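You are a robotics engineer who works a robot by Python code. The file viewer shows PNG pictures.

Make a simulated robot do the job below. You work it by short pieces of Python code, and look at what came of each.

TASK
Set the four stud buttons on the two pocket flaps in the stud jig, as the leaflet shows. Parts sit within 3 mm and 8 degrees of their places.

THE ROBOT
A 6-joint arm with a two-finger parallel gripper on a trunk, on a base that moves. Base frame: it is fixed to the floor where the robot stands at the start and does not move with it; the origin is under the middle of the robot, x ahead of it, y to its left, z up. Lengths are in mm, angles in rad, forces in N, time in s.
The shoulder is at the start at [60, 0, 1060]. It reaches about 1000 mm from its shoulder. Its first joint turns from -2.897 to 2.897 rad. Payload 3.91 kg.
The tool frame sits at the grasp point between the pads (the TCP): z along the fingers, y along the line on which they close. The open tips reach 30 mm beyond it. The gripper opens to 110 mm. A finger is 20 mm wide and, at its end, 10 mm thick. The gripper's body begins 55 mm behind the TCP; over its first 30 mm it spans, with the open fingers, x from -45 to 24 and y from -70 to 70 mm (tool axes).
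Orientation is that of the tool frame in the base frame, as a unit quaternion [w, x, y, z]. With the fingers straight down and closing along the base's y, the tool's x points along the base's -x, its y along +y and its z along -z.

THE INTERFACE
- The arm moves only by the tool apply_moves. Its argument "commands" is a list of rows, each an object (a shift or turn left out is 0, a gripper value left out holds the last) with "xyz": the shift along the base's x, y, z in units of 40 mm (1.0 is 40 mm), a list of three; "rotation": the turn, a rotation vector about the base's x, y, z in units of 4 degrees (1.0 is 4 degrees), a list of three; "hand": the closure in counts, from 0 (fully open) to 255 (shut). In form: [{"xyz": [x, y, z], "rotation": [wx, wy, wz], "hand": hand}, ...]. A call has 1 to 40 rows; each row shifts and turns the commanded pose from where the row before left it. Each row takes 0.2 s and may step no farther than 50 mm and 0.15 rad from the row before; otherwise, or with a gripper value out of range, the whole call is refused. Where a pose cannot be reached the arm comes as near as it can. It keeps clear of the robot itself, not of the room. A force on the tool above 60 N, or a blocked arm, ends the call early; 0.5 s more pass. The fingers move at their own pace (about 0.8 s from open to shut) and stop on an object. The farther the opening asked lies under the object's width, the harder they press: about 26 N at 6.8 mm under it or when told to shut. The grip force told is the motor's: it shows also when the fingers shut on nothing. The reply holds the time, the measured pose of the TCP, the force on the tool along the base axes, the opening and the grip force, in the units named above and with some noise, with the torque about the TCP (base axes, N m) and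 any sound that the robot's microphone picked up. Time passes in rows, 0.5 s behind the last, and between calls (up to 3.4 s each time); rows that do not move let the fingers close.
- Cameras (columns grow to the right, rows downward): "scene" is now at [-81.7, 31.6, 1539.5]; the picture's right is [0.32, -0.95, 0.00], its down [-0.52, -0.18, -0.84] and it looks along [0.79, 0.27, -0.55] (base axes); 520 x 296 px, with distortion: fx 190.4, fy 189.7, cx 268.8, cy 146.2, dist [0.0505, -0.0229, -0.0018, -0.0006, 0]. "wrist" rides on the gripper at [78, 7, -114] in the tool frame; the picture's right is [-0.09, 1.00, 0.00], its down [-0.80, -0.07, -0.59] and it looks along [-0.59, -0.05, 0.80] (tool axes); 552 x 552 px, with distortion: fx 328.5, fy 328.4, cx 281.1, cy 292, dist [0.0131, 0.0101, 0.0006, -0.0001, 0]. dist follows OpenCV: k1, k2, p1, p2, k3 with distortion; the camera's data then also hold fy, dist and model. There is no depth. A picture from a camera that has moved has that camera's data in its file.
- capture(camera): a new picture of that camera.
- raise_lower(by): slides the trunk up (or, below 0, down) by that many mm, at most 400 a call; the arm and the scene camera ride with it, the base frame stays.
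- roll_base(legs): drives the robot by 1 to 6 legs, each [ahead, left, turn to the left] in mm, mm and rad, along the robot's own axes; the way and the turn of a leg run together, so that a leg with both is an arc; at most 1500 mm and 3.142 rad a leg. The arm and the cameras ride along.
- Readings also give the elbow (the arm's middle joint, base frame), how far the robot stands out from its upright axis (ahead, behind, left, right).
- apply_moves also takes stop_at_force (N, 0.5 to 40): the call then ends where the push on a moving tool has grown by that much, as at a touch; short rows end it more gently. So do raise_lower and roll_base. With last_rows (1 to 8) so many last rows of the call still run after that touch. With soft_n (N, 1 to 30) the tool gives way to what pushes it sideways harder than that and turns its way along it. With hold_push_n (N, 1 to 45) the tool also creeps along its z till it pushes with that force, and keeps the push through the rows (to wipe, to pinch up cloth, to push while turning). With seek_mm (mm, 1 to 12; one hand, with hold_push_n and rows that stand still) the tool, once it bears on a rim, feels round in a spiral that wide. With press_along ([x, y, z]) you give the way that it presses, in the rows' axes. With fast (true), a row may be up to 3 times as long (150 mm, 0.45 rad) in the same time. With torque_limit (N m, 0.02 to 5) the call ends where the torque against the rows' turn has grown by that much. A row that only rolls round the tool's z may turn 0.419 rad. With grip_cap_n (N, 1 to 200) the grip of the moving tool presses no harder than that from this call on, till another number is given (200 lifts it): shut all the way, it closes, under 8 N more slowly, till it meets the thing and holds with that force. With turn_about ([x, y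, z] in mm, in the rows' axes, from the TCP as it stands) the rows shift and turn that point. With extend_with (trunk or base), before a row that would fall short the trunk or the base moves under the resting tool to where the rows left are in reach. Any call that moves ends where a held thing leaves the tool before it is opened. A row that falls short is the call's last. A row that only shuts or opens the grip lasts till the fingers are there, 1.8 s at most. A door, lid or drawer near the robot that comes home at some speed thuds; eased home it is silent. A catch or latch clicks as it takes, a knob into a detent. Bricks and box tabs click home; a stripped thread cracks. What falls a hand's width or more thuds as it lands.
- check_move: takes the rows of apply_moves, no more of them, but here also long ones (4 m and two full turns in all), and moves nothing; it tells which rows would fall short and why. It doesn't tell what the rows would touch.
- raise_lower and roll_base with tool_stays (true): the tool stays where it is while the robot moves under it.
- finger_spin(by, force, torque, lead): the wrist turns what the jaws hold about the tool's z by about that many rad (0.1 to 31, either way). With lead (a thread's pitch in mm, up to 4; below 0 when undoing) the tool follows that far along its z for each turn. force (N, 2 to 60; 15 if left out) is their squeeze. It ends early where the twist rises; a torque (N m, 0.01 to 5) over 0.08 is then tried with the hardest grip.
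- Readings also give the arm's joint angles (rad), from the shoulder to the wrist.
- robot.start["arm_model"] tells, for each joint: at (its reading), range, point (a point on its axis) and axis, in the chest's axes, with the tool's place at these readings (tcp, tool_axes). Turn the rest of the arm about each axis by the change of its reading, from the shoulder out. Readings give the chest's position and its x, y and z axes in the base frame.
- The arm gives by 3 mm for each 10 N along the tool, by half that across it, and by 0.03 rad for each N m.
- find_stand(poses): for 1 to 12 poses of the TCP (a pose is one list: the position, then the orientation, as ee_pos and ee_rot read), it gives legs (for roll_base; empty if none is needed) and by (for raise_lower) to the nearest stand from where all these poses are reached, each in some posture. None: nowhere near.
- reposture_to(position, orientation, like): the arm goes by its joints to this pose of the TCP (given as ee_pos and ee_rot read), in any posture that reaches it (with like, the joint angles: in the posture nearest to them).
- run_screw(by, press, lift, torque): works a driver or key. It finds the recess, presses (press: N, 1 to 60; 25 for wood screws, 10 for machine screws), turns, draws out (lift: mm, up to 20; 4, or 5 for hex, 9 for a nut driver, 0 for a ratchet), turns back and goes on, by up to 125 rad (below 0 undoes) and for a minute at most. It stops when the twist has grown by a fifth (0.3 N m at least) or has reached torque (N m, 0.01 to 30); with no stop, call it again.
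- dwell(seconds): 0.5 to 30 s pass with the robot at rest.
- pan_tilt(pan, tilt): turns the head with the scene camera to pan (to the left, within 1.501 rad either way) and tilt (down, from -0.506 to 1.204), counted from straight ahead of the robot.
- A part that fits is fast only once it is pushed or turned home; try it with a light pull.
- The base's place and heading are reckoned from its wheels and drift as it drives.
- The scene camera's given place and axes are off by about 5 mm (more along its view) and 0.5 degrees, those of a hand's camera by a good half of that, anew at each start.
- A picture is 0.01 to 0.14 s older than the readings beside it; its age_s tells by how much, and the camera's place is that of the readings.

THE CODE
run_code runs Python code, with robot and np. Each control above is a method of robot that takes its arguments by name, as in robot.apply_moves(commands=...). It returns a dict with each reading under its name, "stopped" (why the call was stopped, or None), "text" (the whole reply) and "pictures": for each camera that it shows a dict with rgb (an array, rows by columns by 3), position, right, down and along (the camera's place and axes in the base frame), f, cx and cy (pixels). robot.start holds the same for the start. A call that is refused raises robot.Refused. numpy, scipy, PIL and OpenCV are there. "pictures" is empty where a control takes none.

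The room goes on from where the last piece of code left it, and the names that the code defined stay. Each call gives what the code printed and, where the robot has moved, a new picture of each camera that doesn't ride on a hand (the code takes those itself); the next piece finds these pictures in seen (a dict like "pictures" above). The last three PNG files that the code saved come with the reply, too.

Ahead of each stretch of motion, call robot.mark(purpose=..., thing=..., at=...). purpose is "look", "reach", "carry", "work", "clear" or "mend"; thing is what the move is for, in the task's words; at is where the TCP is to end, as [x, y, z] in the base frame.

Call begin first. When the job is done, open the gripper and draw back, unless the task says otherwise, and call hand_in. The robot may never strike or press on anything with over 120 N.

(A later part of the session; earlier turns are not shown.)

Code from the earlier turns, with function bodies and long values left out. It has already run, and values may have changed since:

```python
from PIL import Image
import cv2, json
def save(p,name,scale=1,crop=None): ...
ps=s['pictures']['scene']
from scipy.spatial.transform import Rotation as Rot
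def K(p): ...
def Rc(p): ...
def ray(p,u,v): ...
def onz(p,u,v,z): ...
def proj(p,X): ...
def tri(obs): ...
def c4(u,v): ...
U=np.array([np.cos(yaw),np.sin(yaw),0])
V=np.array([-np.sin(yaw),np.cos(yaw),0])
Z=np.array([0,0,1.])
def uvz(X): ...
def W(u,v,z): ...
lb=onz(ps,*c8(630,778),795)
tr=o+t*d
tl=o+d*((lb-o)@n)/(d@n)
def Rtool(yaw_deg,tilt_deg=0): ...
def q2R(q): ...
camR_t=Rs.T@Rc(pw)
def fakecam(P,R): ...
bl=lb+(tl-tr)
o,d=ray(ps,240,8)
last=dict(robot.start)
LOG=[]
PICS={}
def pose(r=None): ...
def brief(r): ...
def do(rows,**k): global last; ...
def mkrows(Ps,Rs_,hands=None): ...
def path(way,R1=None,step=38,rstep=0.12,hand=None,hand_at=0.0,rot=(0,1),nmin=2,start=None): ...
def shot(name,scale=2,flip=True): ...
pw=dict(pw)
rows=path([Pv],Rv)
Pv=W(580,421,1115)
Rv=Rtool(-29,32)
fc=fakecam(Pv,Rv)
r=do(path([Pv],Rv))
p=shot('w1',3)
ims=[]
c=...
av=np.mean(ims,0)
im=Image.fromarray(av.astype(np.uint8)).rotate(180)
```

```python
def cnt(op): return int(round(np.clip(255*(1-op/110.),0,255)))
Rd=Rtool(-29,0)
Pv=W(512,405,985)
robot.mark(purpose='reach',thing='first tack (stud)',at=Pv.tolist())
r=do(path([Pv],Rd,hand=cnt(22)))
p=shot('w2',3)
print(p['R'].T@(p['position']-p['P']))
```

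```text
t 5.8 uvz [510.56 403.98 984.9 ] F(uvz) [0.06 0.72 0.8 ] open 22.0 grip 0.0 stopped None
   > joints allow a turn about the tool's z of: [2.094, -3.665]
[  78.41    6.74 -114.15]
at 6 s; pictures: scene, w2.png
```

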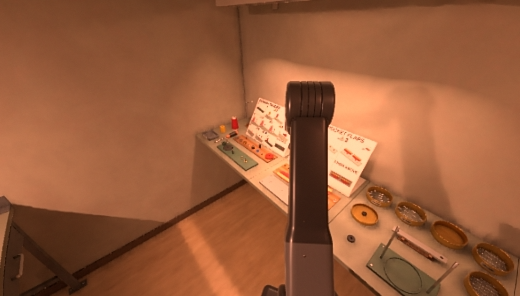

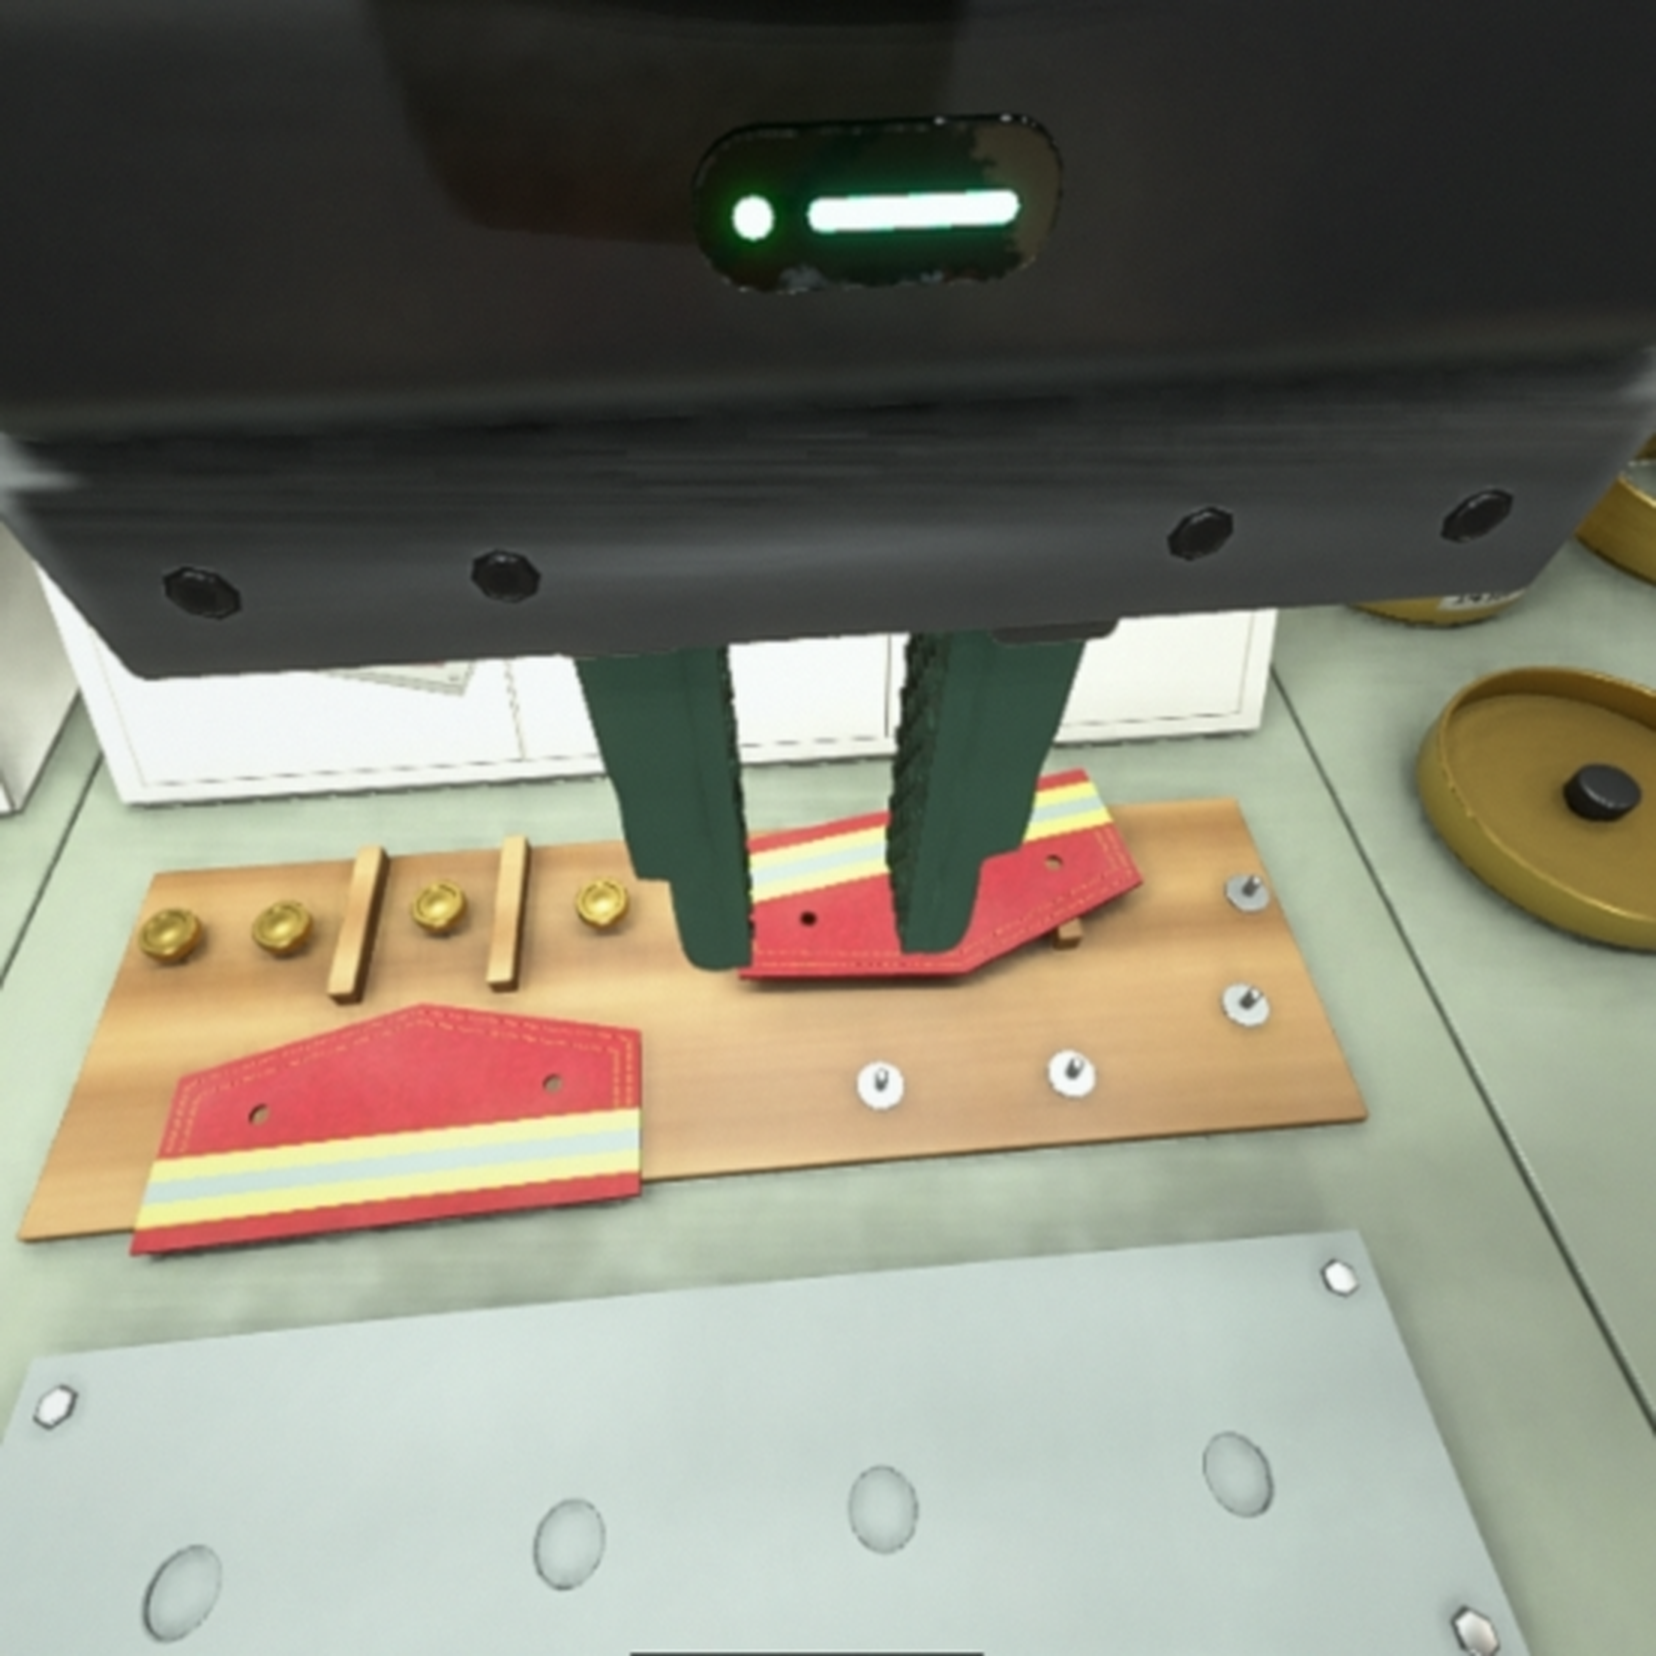

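```python
def avg(name,n=6):
    p=PICS[name]; ims=[p['rgb'].astype(np.float32)]+[robot.capture(camera='wrist')['pictures']['wrist']['rgb'].astype(np.float32) for i in range(n-1)]
    p['rgb']=np.mean(ims,0); return p
avg('w2')
def rect(p,z,u0,u1,v0,v1,s=4):
    us=u1-(np.arange(int((u1-u0)*s))+0.5)/s; vs=v1-(np.arange(int((v1-v0)*s))+0.5)/s
    uu,vv=np.meshgrid(us,vs,indexing='ij'); X=uu[...,None]*U+vv[...,None]*V+z*Z
    c=(X-np.array(p['position']))@Rc(p); x=c[...,0]/c[...,2]; y=c[...,1]/c[...,2]
    k1,k2,p1,p2,k3=p['dist']; r2=x*x+y*y; f=1+k1*r2+k2*r2*r2
    xd=x*f+2*p1*x*y+p2*(r2+2*x*x); yd=y*f+p1*(r2+2*y*y)+2*p2*x*y
    return np.clip(cv2.remap(np.asarray(p['rgb'],np.float32),(xd*p['f']+p['cx']).astype(np.float32),(yd*p['fy']+p['cy']).astype(np.float32),cv2.INTER_CUBIC),0,255)
def showrect(p,z,u0,u1,v0,v1,s,name=None,g=20,marks=()):
    im=np.ascontiguousarray(rect(p,z,u0,u1,v0,v1,s).astype(np.uint8))
    for u in range(int(np.ceil(u0/g)*g),int(u1)+1,g):
        y=int((u1-u)*s); cv2.line(im,(0,y),(10,y),(0,0,255),1); cv2.putText(im,str(u),(12,y+4),0,0.4,(0,0,255),1)
    for v in range(int(np.ceil(v0/g)*g),int(v1)+1,g):
        x=int((v1-v)*s); cv2.line(im,(x,0),(x,10),(0,0,255),1); cv2.putText(im,str(v),(x-12,22),0,0.4,(0,0,255),1)
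    for m in marks:
        c=(int(round(((v1-m[1])*s-0.5)*16)),int(round(((u1-m[0])*s-0.5)*16)))
        cv2.circle(im,c,int((m[2] if len(m)>2 else 0.3)*s*16),(255,0,255),1,cv2.LINE_AA,4)
    if name: Image.fromarray(im).save(name)
    return im
def f3(u,v): return (551-((u+0.5)/3-0.5),551-((v+0.5)/3-0.5))
F2=dict(s1=(1238,1474),s2=(883,1509),s3=(569,1544),s4=(182,1592),t1=(1246,1004),t2=(1072,1073),t3=(881,1085),t4=(1247,891),bR=(1339,1277),bL=(55,1406),bR0=(1475,1631),hL1=(553,1083),hL2=(259,1114),hR1=(1053,862),cL1=(131,1254),cL2=(181,1079),cR=(1141,882),bo=(20,1240),b3=(282,927))
F0=dict(s1=(202,286),s2=(472,385),s3=(684,462),s4=(909,546),t1=(60,513),t2=(241,533),t3=(405,588),t4=(15,582),bR=(60,339),bL=(974,657),bR0=(53,145),hL1=(655,686),hL2=(856,749),hR1=(195,674),cL1=(941,711),cL2=(906,788),cR=(118,633),bo=(1008,740),b3=(826,850))
for k in F2:
    X,e=tri([(PICS['w2'],*f3(*F2[k])),(PICS['w0'],*c4(*F0[k]))]); print(k,uvz(X),np.round(e,2))
showrect(PICS['w2'],800,400,680,200,620,3.5,'a.png'); showrect(PICS['w0'],800,380,680,200,620,3.5,'b.png');
```

```text
s1 [431.93 312.12 819.63] [0.41 0.41]
s2 [432.35 394.33 819.23] [0.68 0.68]
s3 [432.84 465.31 817.83] [1.21 1.21]
s4 [433.6  548.44 817.26] [1.68 1.68]
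t1 [543.16 269.08 819.73] [0.2 0.2]
t2 [527.23 326.31 818.54] [0.49 0.49]
t3 [529.01 382.04 817.53] [0.85 0.85]
t4 [580.02 255.58 821.98] [0.39 0.39]
bR [469.04 272.49 821.23] [0. 0.]
bL [471.23 587.88 818.16] [1.59 1.59]
bR0 [402.78 272.05 819.77] [0.14 0.14]
hL1 [539.07 477.03 815.46] [1.27 1.27]
hL2 [538.3  559.96 814.86] [1.76 1.76]
hR1 [591.07 318.98 830.55] [0.41 0.41]
cL1 [505.01 585.12 813.63] [2.52 2.52]
cL2 [551.64 585.91 813.43] [2.05 2.05]
cR [581.07 293.37 831.13] [0.33 0.33]
bo [512.24 617.05 809.54] [1.94 1.94]
b3 [596.55 565.12 818.6 ] [1.41 1.41]
at 6 s; pictures: a.png, b.png
```

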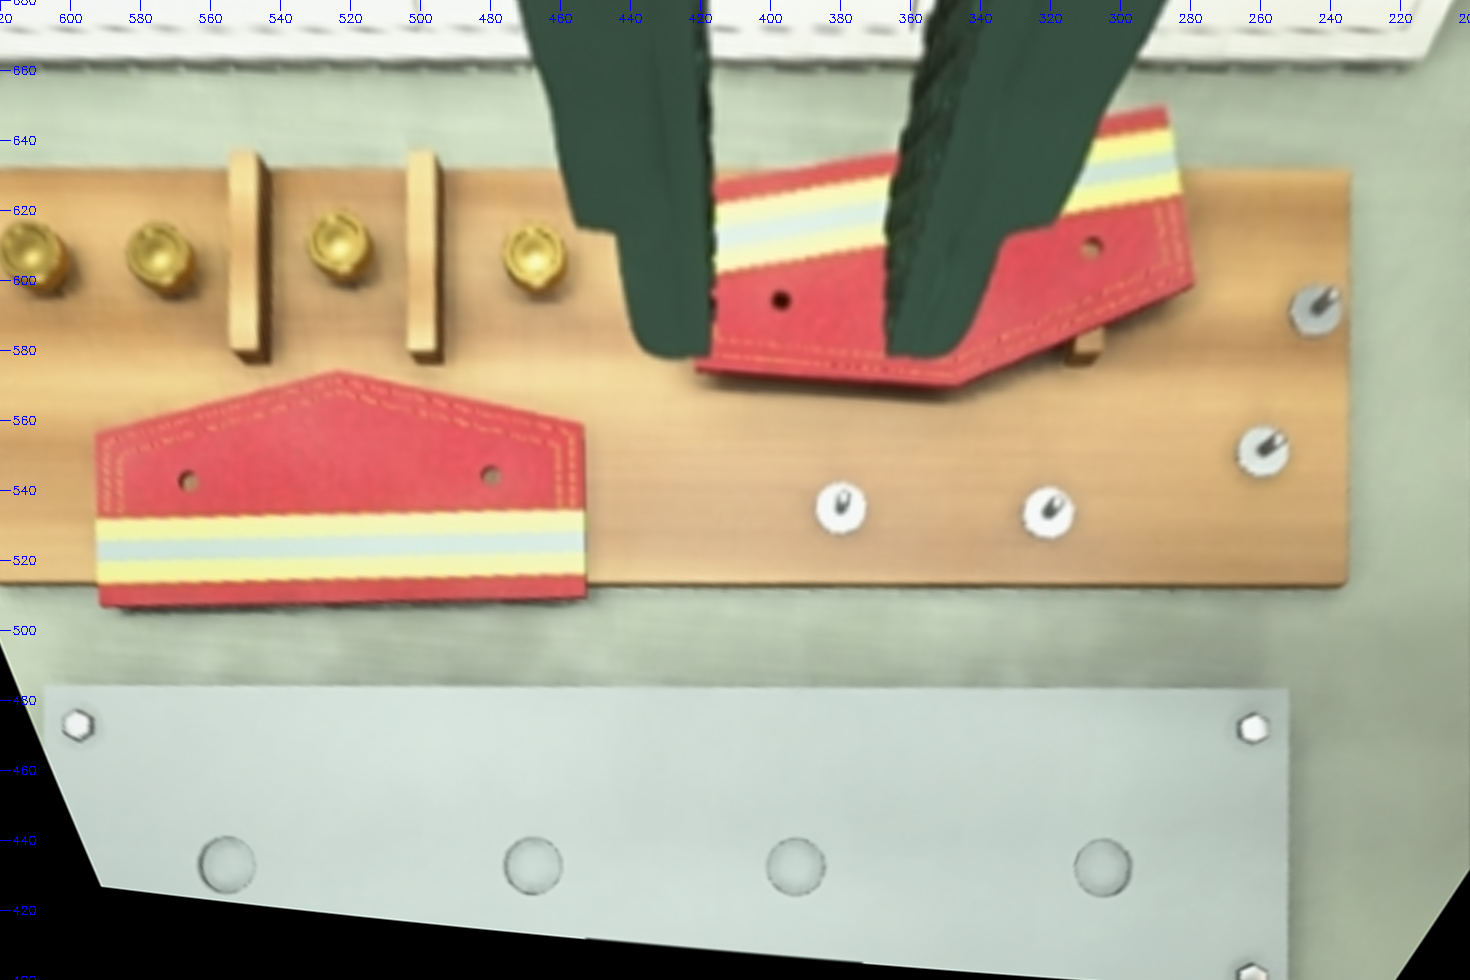

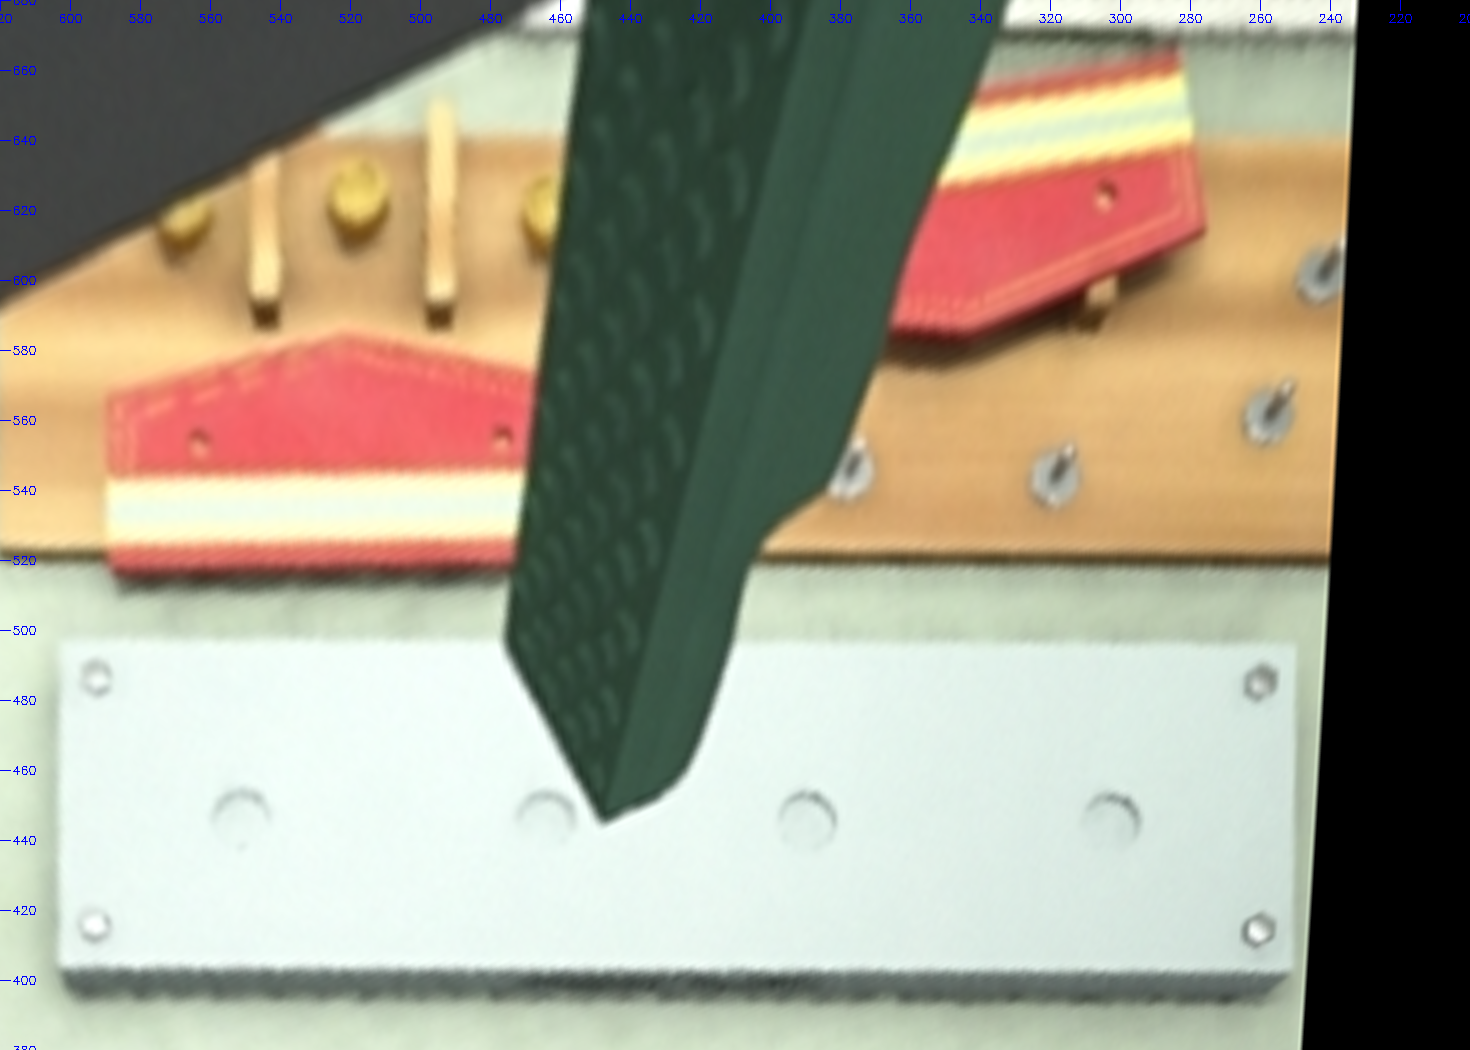

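```python
camP_t=np.array([77.6,6.7,-114.2])
camR_t=Rot.from_matrix([PICS[k]['R'].T@Rc(PICS[k]) for k in PICS]).mean().as_matrix()
tc=dict(pw); tc.update(position=camP_t,right=camR_t[:,0],down=camR_t[:,1],along=camR_t[:,2])
def zoom(p,box,s,marks=(),name=None,gamma=1.0):
    a=np.clip(np.asarray(p['rgb'],np.float32),0,255)[box[1]:box[3],box[0]:box[2]]
    a=cv2.resize(a,None,fx=s,fy=s,interpolation=cv2.INTER_CUBIC); a=np.ascontiguousarray((255*np.clip(a/255,0,1)**gamma).astype(np.uint8))
    for m in marks:
        c=(int(round(((m[0]-box[0]+0.5)*s-0.5)*16)),int(round(((m[1]-box[1]+0.5)*s-0.5)*16))); cv2.circle(a,c,24,(255,0,255),-1,cv2.LINE_AA,4)
    if name: Image.fromarray(a).save(name)
    return a
def tips(op): return [[x,y*op/2,30] for y in(-1,1) for x in (10,-10)]
m=proj(tc,tips(110.1)); print(m)
a=zoom(PICS['w1'],(110,215,190,295),9,m,gamma=0.6); b=zoom(PICS['w1'],(375,200,455,280),9,m,gamma=0.6)
Image.fromarray(np.hstack([a,b])).save('a.png')
m=proj(tc,tips(22)); print(m)
zoom(PICS['w2'],(190,215,370,335),8,m,'b.png',gamma=0.6);
```

```text
[[166.32 236.18]
 [177.71 270.88]
 [397.24 217.33]
 [392.37 254.61]]
[[256.7  228.89]
 [261.85 264.53]
 [302.75 225.14]
 [304.67 261.28]]
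at 6 s; pictures: a.png, b.png
```

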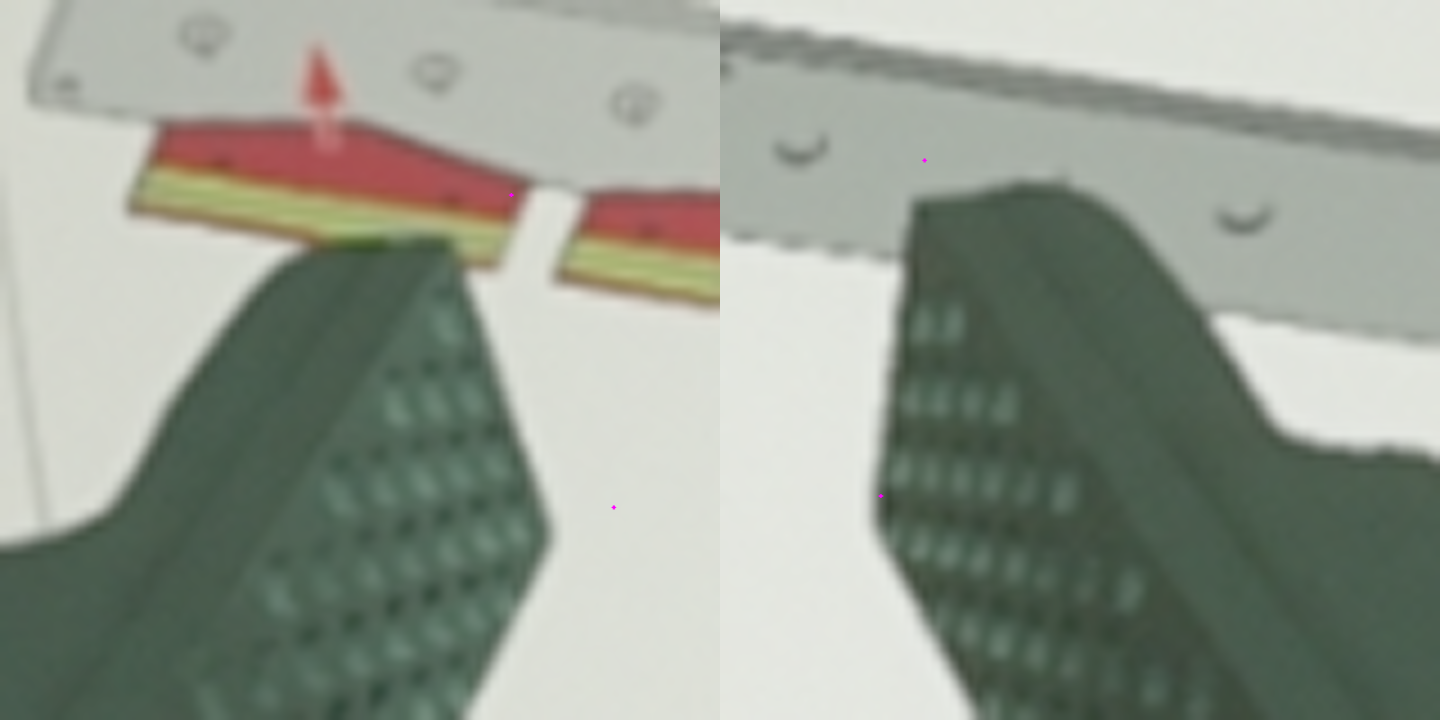

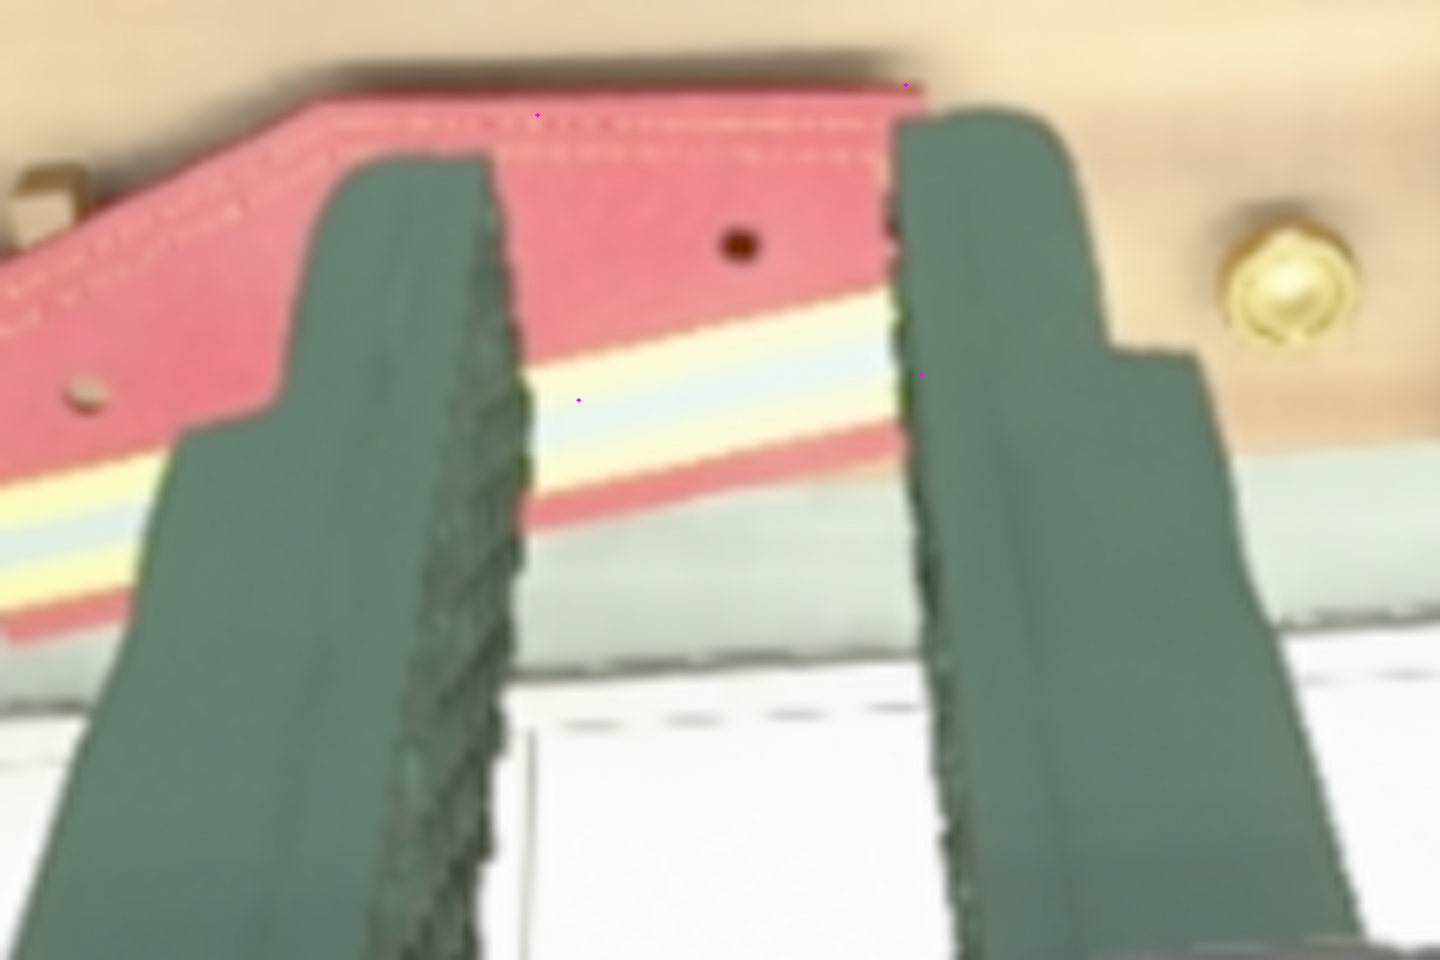

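```python
Pv=W(533,381,878)
robot.mark(purpose='reach',thing='first tack (stud)',at=W(533,381,849).tolist())
r=do(path([Pv],Rd,step=32))
p=shot('w3',3); avg('w3')
print(p['R'].T@(p['position']-p['P'])); print(r['text'])
```

```text
t 7.2 uvz [533.74 379.9  878.1 ] F(uvz) [0.34 0.42 0.  ] open 22.0 grip 0.1 stopped None
   > joints allow a turn about the tool's z of: [2.269, -3.665]
[  77.9     8.79 -114.09]
t: 7.2
ee_pos: [651.0, 73.5, 878.1]
ee_rot: [0.001, 0.252, 0.968, 0.001]
wrist_force: [0.5, 0.2, 0.0]
moment: [-0.03, 0.01, -0.01]
opening: 22.0
grasp_force: 0.1
joint angles: [-0.234, 0.986, 0.0, 1.222, 0.003, 0.932, 0.74]
elbow: [382.6, 77.1, 1339.6]
joints allow a turn about the tool's z of: [2.269, -3.665]
trunk travel left (down, up): [-475.0, 65.0]
robot x, y, heading: [1.0, 1.7, -0.003]
stands out: [699.0, 280.0, 280.0, 280.0]
chest position: [1.8, 1.3, 1059.9]
chest axes: [[1.0, 0.0, -0.0017], [0.0, 1.0, -0.0004], [0.0017, 0.0004, 1.0]]
head pan, tilt: [0.328, 0.579]
at 7 s; pictures: scene, w3.png
```

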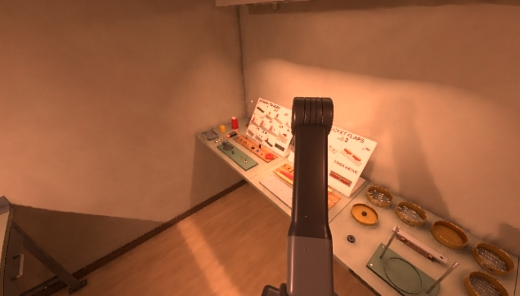

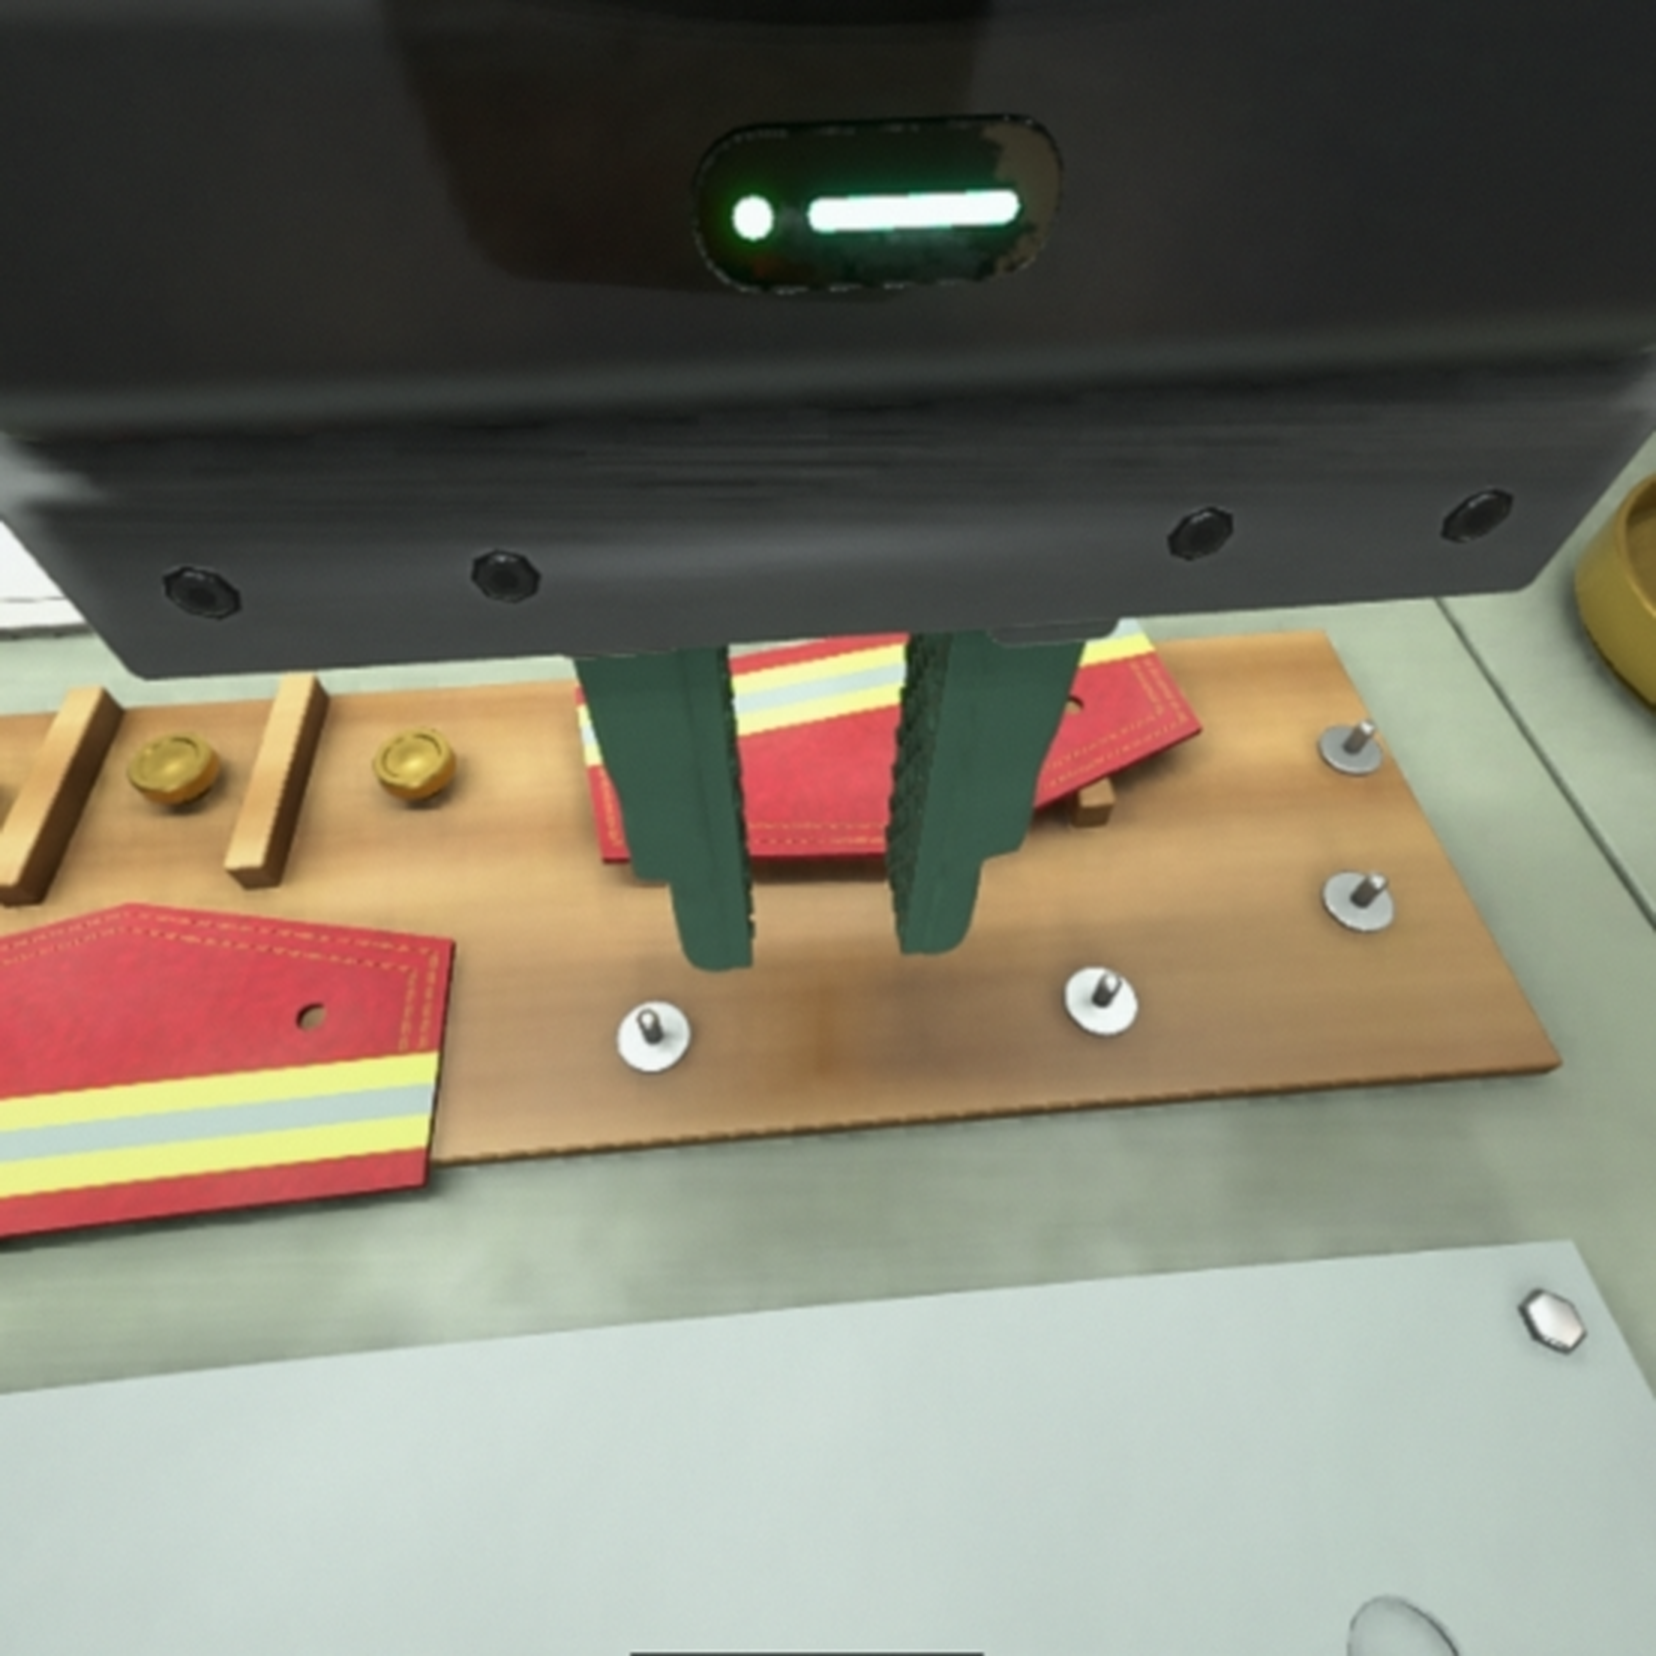

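```python
a=showrect(PICS['w2'],817,490,640,230,530,4.5); b=showrect(PICS['w3'],817,490,640,230,530,4.5)
Image.fromarray(np.vstack([a,b])).save('a.png')
for L in LOG: print(L['t'],L['wrist_force'],L['stopped'],[k for k in L if k not in LOG[0]])
```

```text
4.0 [0.6, -0.4, 0.4] None []
5.8 [0.4, 0.6, 0.8] None []
7.2 [0.5, 0.2, 0.0] None []
at 7 s; pictures: a.png
```

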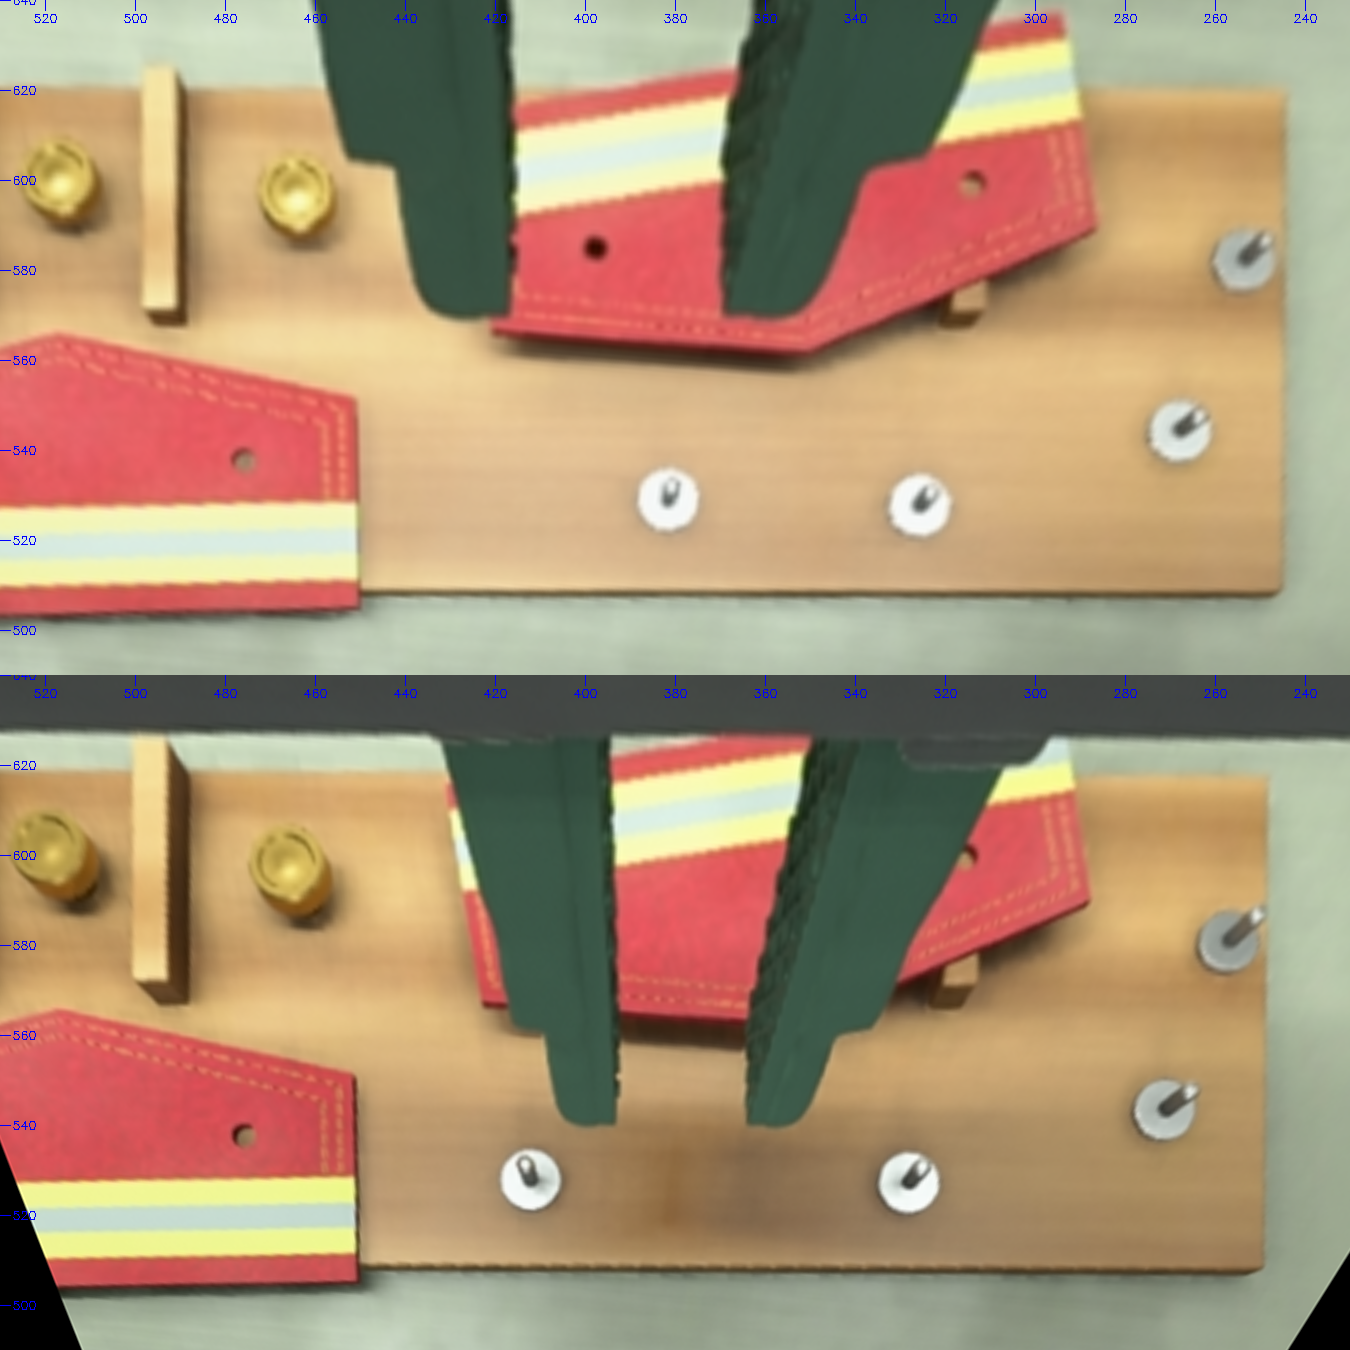

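```python
from scipy.optimize import least_squares
from scipy.ndimage import map_coordinates, gaussian_filter1d
def samp(p,X,ch=None):
    uv=proj(p,X.reshape(-1,3)); im=np.asarray(p['rgb'],np.float32)
    g=im.mean(2) if ch is None else im@np.array(ch,np.float32)
    return map_coordinates(g,[uv[:,1],uv[:,0]],order=3,mode='nearest').reshape(X.shape[:-1])
def circ(p,c,r,pol,ch=None,w=2.0,angs=None,fixr=False,it=3,full=False):
    """pol=-1: darker outside, +1 brighter outside, 0: dark line. angle 0 = +u, 90=+v"""
    c=np.array(c,float); angs=np.radians(np.arange(0,360,6) if angs is None else np.array(angs))
    D=np.cos(angs)[:,None]*U+np.sin(angs)[:,None]*V
    for k in range(it):
        rs=r+np.arange(-w,w+1e-6,0.05); X=W(*c)+D[:,None,:]*rs[None,:,None]
        I=samp(p,X,ch); G=gaussian_filter1d(I,3,axis=1,order=1,mode='nearest')*pol if pol else gaussian_filter1d(I,5,axis=1,order=2,mode='nearest')
        j=G.argmax(1); ok=(j>1)&(j<len(rs)-2)
        pts=(c[:2]+np.c_[np.cos(angs),np.sin(angs)]*rs[j][:,None])[ok]
        f=lambda x: np.linalg.norm(pts-x[:2],axis=1)-(r if fixr else x[2])
        s=least_squares(f,[c[0],c[1],r],loss='cauchy',f_scale=0.12); c[:2]=s.x[:2]
        if not fixr: r=s.x[2]
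        w=max(w*0.7,min(w,1.0))
    return (c,r,np.median(np.abs(s.fun)),ok.sum())+((pts,) if full else ())
OBS={}
def addc(view,name,px,r,pol,ch=None,z=817,w=2.0):
    p=PICS[view]; c=uvz(onz(p,*px,z)); c,rr,e,n=circ(p,c,r,pol,ch,w); OBS[(view,name)]=proj(p,W(*c))[0]; print(view,name,c,round(rr,2),round(e,2),n)
F3=dict(t1=(1359,902),t2=(1101,1000),t3n=(654,1036),t4=(1351,749),hL1=(312,1017),bR=(1552,1321),hR1=None)
for vw,F,cv in(('w0',F0,c4),('w2',F2,f3),('w3',F3,f3)):
    for k in F:
        if F[k] is None: continue
        if k[0]=='t' and not (vw=='w0' and k in('t3',)): addc(vw,k,cv(*F[k]),6.7,-1,(0,0,1),w=1.5)
        elif k[0]=='s' and vw=='w2': addc(vw,k,cv(*F[k]),7.6,0,w=1.5)
        elif k[0]=='s' or k[:2] in('bR','bL') or k[0] in 'hc': OBS[(vw,k)]=np.array(cv(*F[k]))
for k,a,b in(('cL3',(641,1194),(424,1185)),('cL4',(641,1030),(455,940)),('cLt',(421,1003),(128,903)),('cR',(1141,882),(1202,730)),('cR2',(739,977),(603,861)),('pR',(1358,1230),(1574,1241)),('boR',(1237,798),(1326,631)),('boR0',(1367,1114),(1561,1062))):
    OBS[('w2',k)]=np.array(f3(*a)); OBS[('w3',k)]=np.array(f3(*b))
FING=[((159.6,240.8),110.1,1,-1),((171.0,274.6),110.1,-1,-1),((396.1,222.0),110.1,1,1),((391.7,258.2),110.1,-1,1),((250.8,233.6),22,1,-1),((256.4,267.1),22,-1,-1),((301.2,229.7),22,1,1)]
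def toolpose(p):
    R=Rc(p)@camR_t.T; return np.array(p['position'])-R@camP_t,R
def mk(p,P,R,m):
    C=R@Rot.from_rotvec(m[3:6]).as_matrix()@camR_t; q=dict(p); q.update(position=P+R@(camP_t+m[:3]),right=C[:,0],down=C[:,1],along=C[:,2]); return q
def BA(OBS,sp=0.4,sr=0.001,verbose=True):
    views=sorted({v for v,k in OBS}); names=[k for k in sorted({k for v,k in OBS}) if sum((v,k) in OBS for v in views)>1]
    X0=np.array([tri([(PICS[v],*OBS[(v,k)]) for v in views if (v,k) in OBS])[0] for k in names])
    def f(x):
        m=x[:6]; off,hw,zt=x[6:9]; dv=x[9:9+6*len(views)].reshape(-1,6); X=x[9+6*len(views):].reshape(-1,3)
        res=[m[:3]/2.0,m[3:]/0.005,[(off-0.8)/0.7,(hw-9.8)/0.5,(zt-30)/0.3],dv[:,:3].ravel()/sp,dv[:,3:].ravel()/sr]
        t=mk(pw,np.zeros(3),np.eye(3),m)
        res.append((proj(t,[[sx*hw,sy*(op/2+off),zt] for _,op,sx,sy in FING])-np.array([a[0] for a in FING])).ravel()/0.4)
        for i,v in enumerate(views):
            P,R=toolpose(PICS[v]); q=mk(PICS[v],P+dv[i,:3],Rot.from_rotvec(dv[i,3:]).as_matrix()@R,m)
            idx=[j for j,k in enumerate(names) if (v,k) in OBS]
            res.append((proj(q,X[idx])-np.array([OBS[(v,names[j])] for j in idx])).ravel()/0.3)
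        return np.concatenate([np.ravel(a) for a in res])
    x0=np.r_[np.zeros(6),0.8,9.8,30,np.zeros(6*len(views)),X0.ravel()]
    s=least_squares(f,x0,x_scale='jac'); x=s.x; cov=np.linalg.inv(s.jac.T@s.jac); sd=np.sqrt(np.diag(cov))
    X=x[9+6*len(views):].reshape(-1,3); dv=x[9:9+6*len(views)].reshape(-1,6)
    if verbose:
        print('cost',s.cost,len(s.fun)-len(x),'mount',x[:3],sd[:3],np.degrees(x[3:6]),np.degrees(sd[3:6]),x[6:9])
        for v,d in zip(views,dv): print(v,uvz(d[:3]),np.degrees(d[3:]))
        for k,xx,e in zip(names,X,sd[9+6*len(views):].reshape(-1,3)): print(k,uvz(xx),e)
    return x[:6],{k:uvz(xx) for k,xx in zip(names,X)},dict(zip(views,dv))
MNT,PTS,DV=BA(OBS)
```

```text
w0 t1 [544.82 268.1  817.  ] 6.05 0.22 51
w0 t2 [528.45 326.47 817.  ] 6.46 0.26 55
w0 t4 [584.19 252.44 817.  ] 7.02 0.36 51
w2 s1 [431.89 310.95 817.  ] 7.41 0.09 60
w2 s2 [432.21 393.65 817.  ] 7.52 0.05 60
w2 s3 [432.46 464.34 817.  ] 7.49 0.05 60
w2 s4 [432.75 546.73 817.  ] 7.32 0.06 60
w2 t1 [544.14 267.77 817.  ] 6.49 0.1 60
w2 t2 [527.72 325.51 817.  ] 6.66 0.09 60
w2 t3 [529.02 381.49 817.  ] 6.67 0.05 60
w2 t4 [582.11 253.36 817.  ] 6.5 0.13 58
w3 t1 [543.36 271.18 817.  ] 6.51 0.1 59
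w3 t2 [527.19 327.99 817.  ] 6.58 0.05 60
w3 t3n [527.85 412.08 817.  ] 6.56 0.05 60
w3 t4 [580.51 256.99 817.  ] 6.31 0.09 55
cost 20.44825610040407 49 mount [-0.04  0.7   1.89] [0.41 0.29 0.56] [-0.36  0.3  -0.19] [0.1  0.12 0.08] [ 0.93  9.58 29.96]
w0 [-0.13 -0.16 -0.14] [ 0.01  0.03 -0.01]
w2 [0.33 0.53 0.1 ] [ 0.04 -0.05 -0.05]
w3 [-0.2  -0.37  0.03] [-0.03  0.03  0.05]
bL [469.29 592.05 813.53] [0.71 0.53 1.12]
bR [469.09 272.67 811.77] [0.46 0.65 1.12]
bR0 [401.5  272.66 812.1 ] [0.49 0.58 1.1 ]
boR [625.33 241.73 803.5 ] [0.92 2.07 2.12]
boR0 [510.51 244.04 805.42] [0.5  1.52 2.05]
cL1 [503.19 589.11 808.14] [0.78 0.53 1.2 ]
cL2 [550.44 590.28 807.8 ] [0.93 0.55 1.3 ]
cL3 [505.34 454.06 809.32] [0.8  0.44 1.84]
cL4 [553.17 455.02 808.55] [1.11 0.43 1.85]
cLt [567.33 522.73 809.93] [1.14 0.55 1.48]
cR [585.79 291.98 817.59] [0.77 1.35 1.73]
cR2 [564.34 424.08 816.47] [1.17 0.51 1.99]
hL1 [539.25 480.79 807.85] [0.68 0.42 1.06]
hL2 [537.29 564.27 808.93] [0.85 0.51 1.27]
hR1 [596.69 318.36 816.3 ] [0.94 1.32 1.94]
pR [479.81 262.8  811.4 ] [0.55 1.2  1.91]
s1 [431.08 313.13 811.29] [0.46 0.56 1.17]
s2 [431.2  396.65 811.63] [0.47 0.42 1.12]
s3 [431.3  468.46 811.22] [0.52 0.39 1.09]
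s4 [431.44 552.07 812.06] [0.61 0.47 1.07]
t1 [546.6  267.59 806.  ] [0.53 1.13 1.54]
t2 [529.49 326.89 806.54] [0.55 0.8  1.55]
t4 [585.41 252.96 806.06] [0.66 1.44 1.67]
at 7 s; pictures: none, as the robot has not moved
```

```python
def cc(p,dv=None):
    P,R=toolpose(p)
    if dv is not None: P=P+dv[:3]; R=Rot.from_rotvec(dv[3:]).as_matrix()@R
    q=mk(p,P,R,MNT); q['P'],q['R']=P,R; return q
def now():
    return toolpose(robot.capture(camera='wrist')['pictures']['wrist'])
q=cc(PICS['w3']); print(uvz(q['P']), np.degrees(Rot.from_matrix(q['R']@Rd.T).as_rotvec()))
T={}
for k in('t1','t2','t3n','t4'):
    c=uvz(onz(q,*OBS[('w3',k)],806.7)); T[k]=circ(q,c,7,-1,(0,0,1),1.5); print(k,T[k])
ims=[]
for k in('t1','t2','t3n','t4'):
    c=T[k][0]; m=proj(q,[W(c[0],c[1],806.7+h) for h in(0,2,4,6,8,10,12)]); b=m[2].round().astype(int)
    ims.append(zoom(q,(b[0]-20,b[1]-20,b[0]+20,b[1]+20),14,m))
Image.fromarray(np.vstack([np.hstack(ims[:2]),np.hstack(ims[2:])])).rotate(180).save('a.png')
```

```text
[533.17 382.28 877.79] [ 0.24 -0.06 -0.11]
t1 (array([546.42, 268.52, 806.7 ]), np.float64(6.761271045415302), np.float64(0.05385927617522768), np.int64(59))
t2 (array([529.58, 327.44, 806.7 ]), np.float64(6.857654213432771), np.float64(0.04427411861580666), np.int64(60))
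t3n (array([530.21, 415.28, 806.7 ]), np.float64(6.86664789376915), np.float64(0.04997060527104846), np.int64(60))
t4 (array([584.93, 254.09, 806.7 ]), np.float64(6.549013233032504), np.float64(0.09653649450963275), np.int64(55))
at 7 s; pictures: a.png
```

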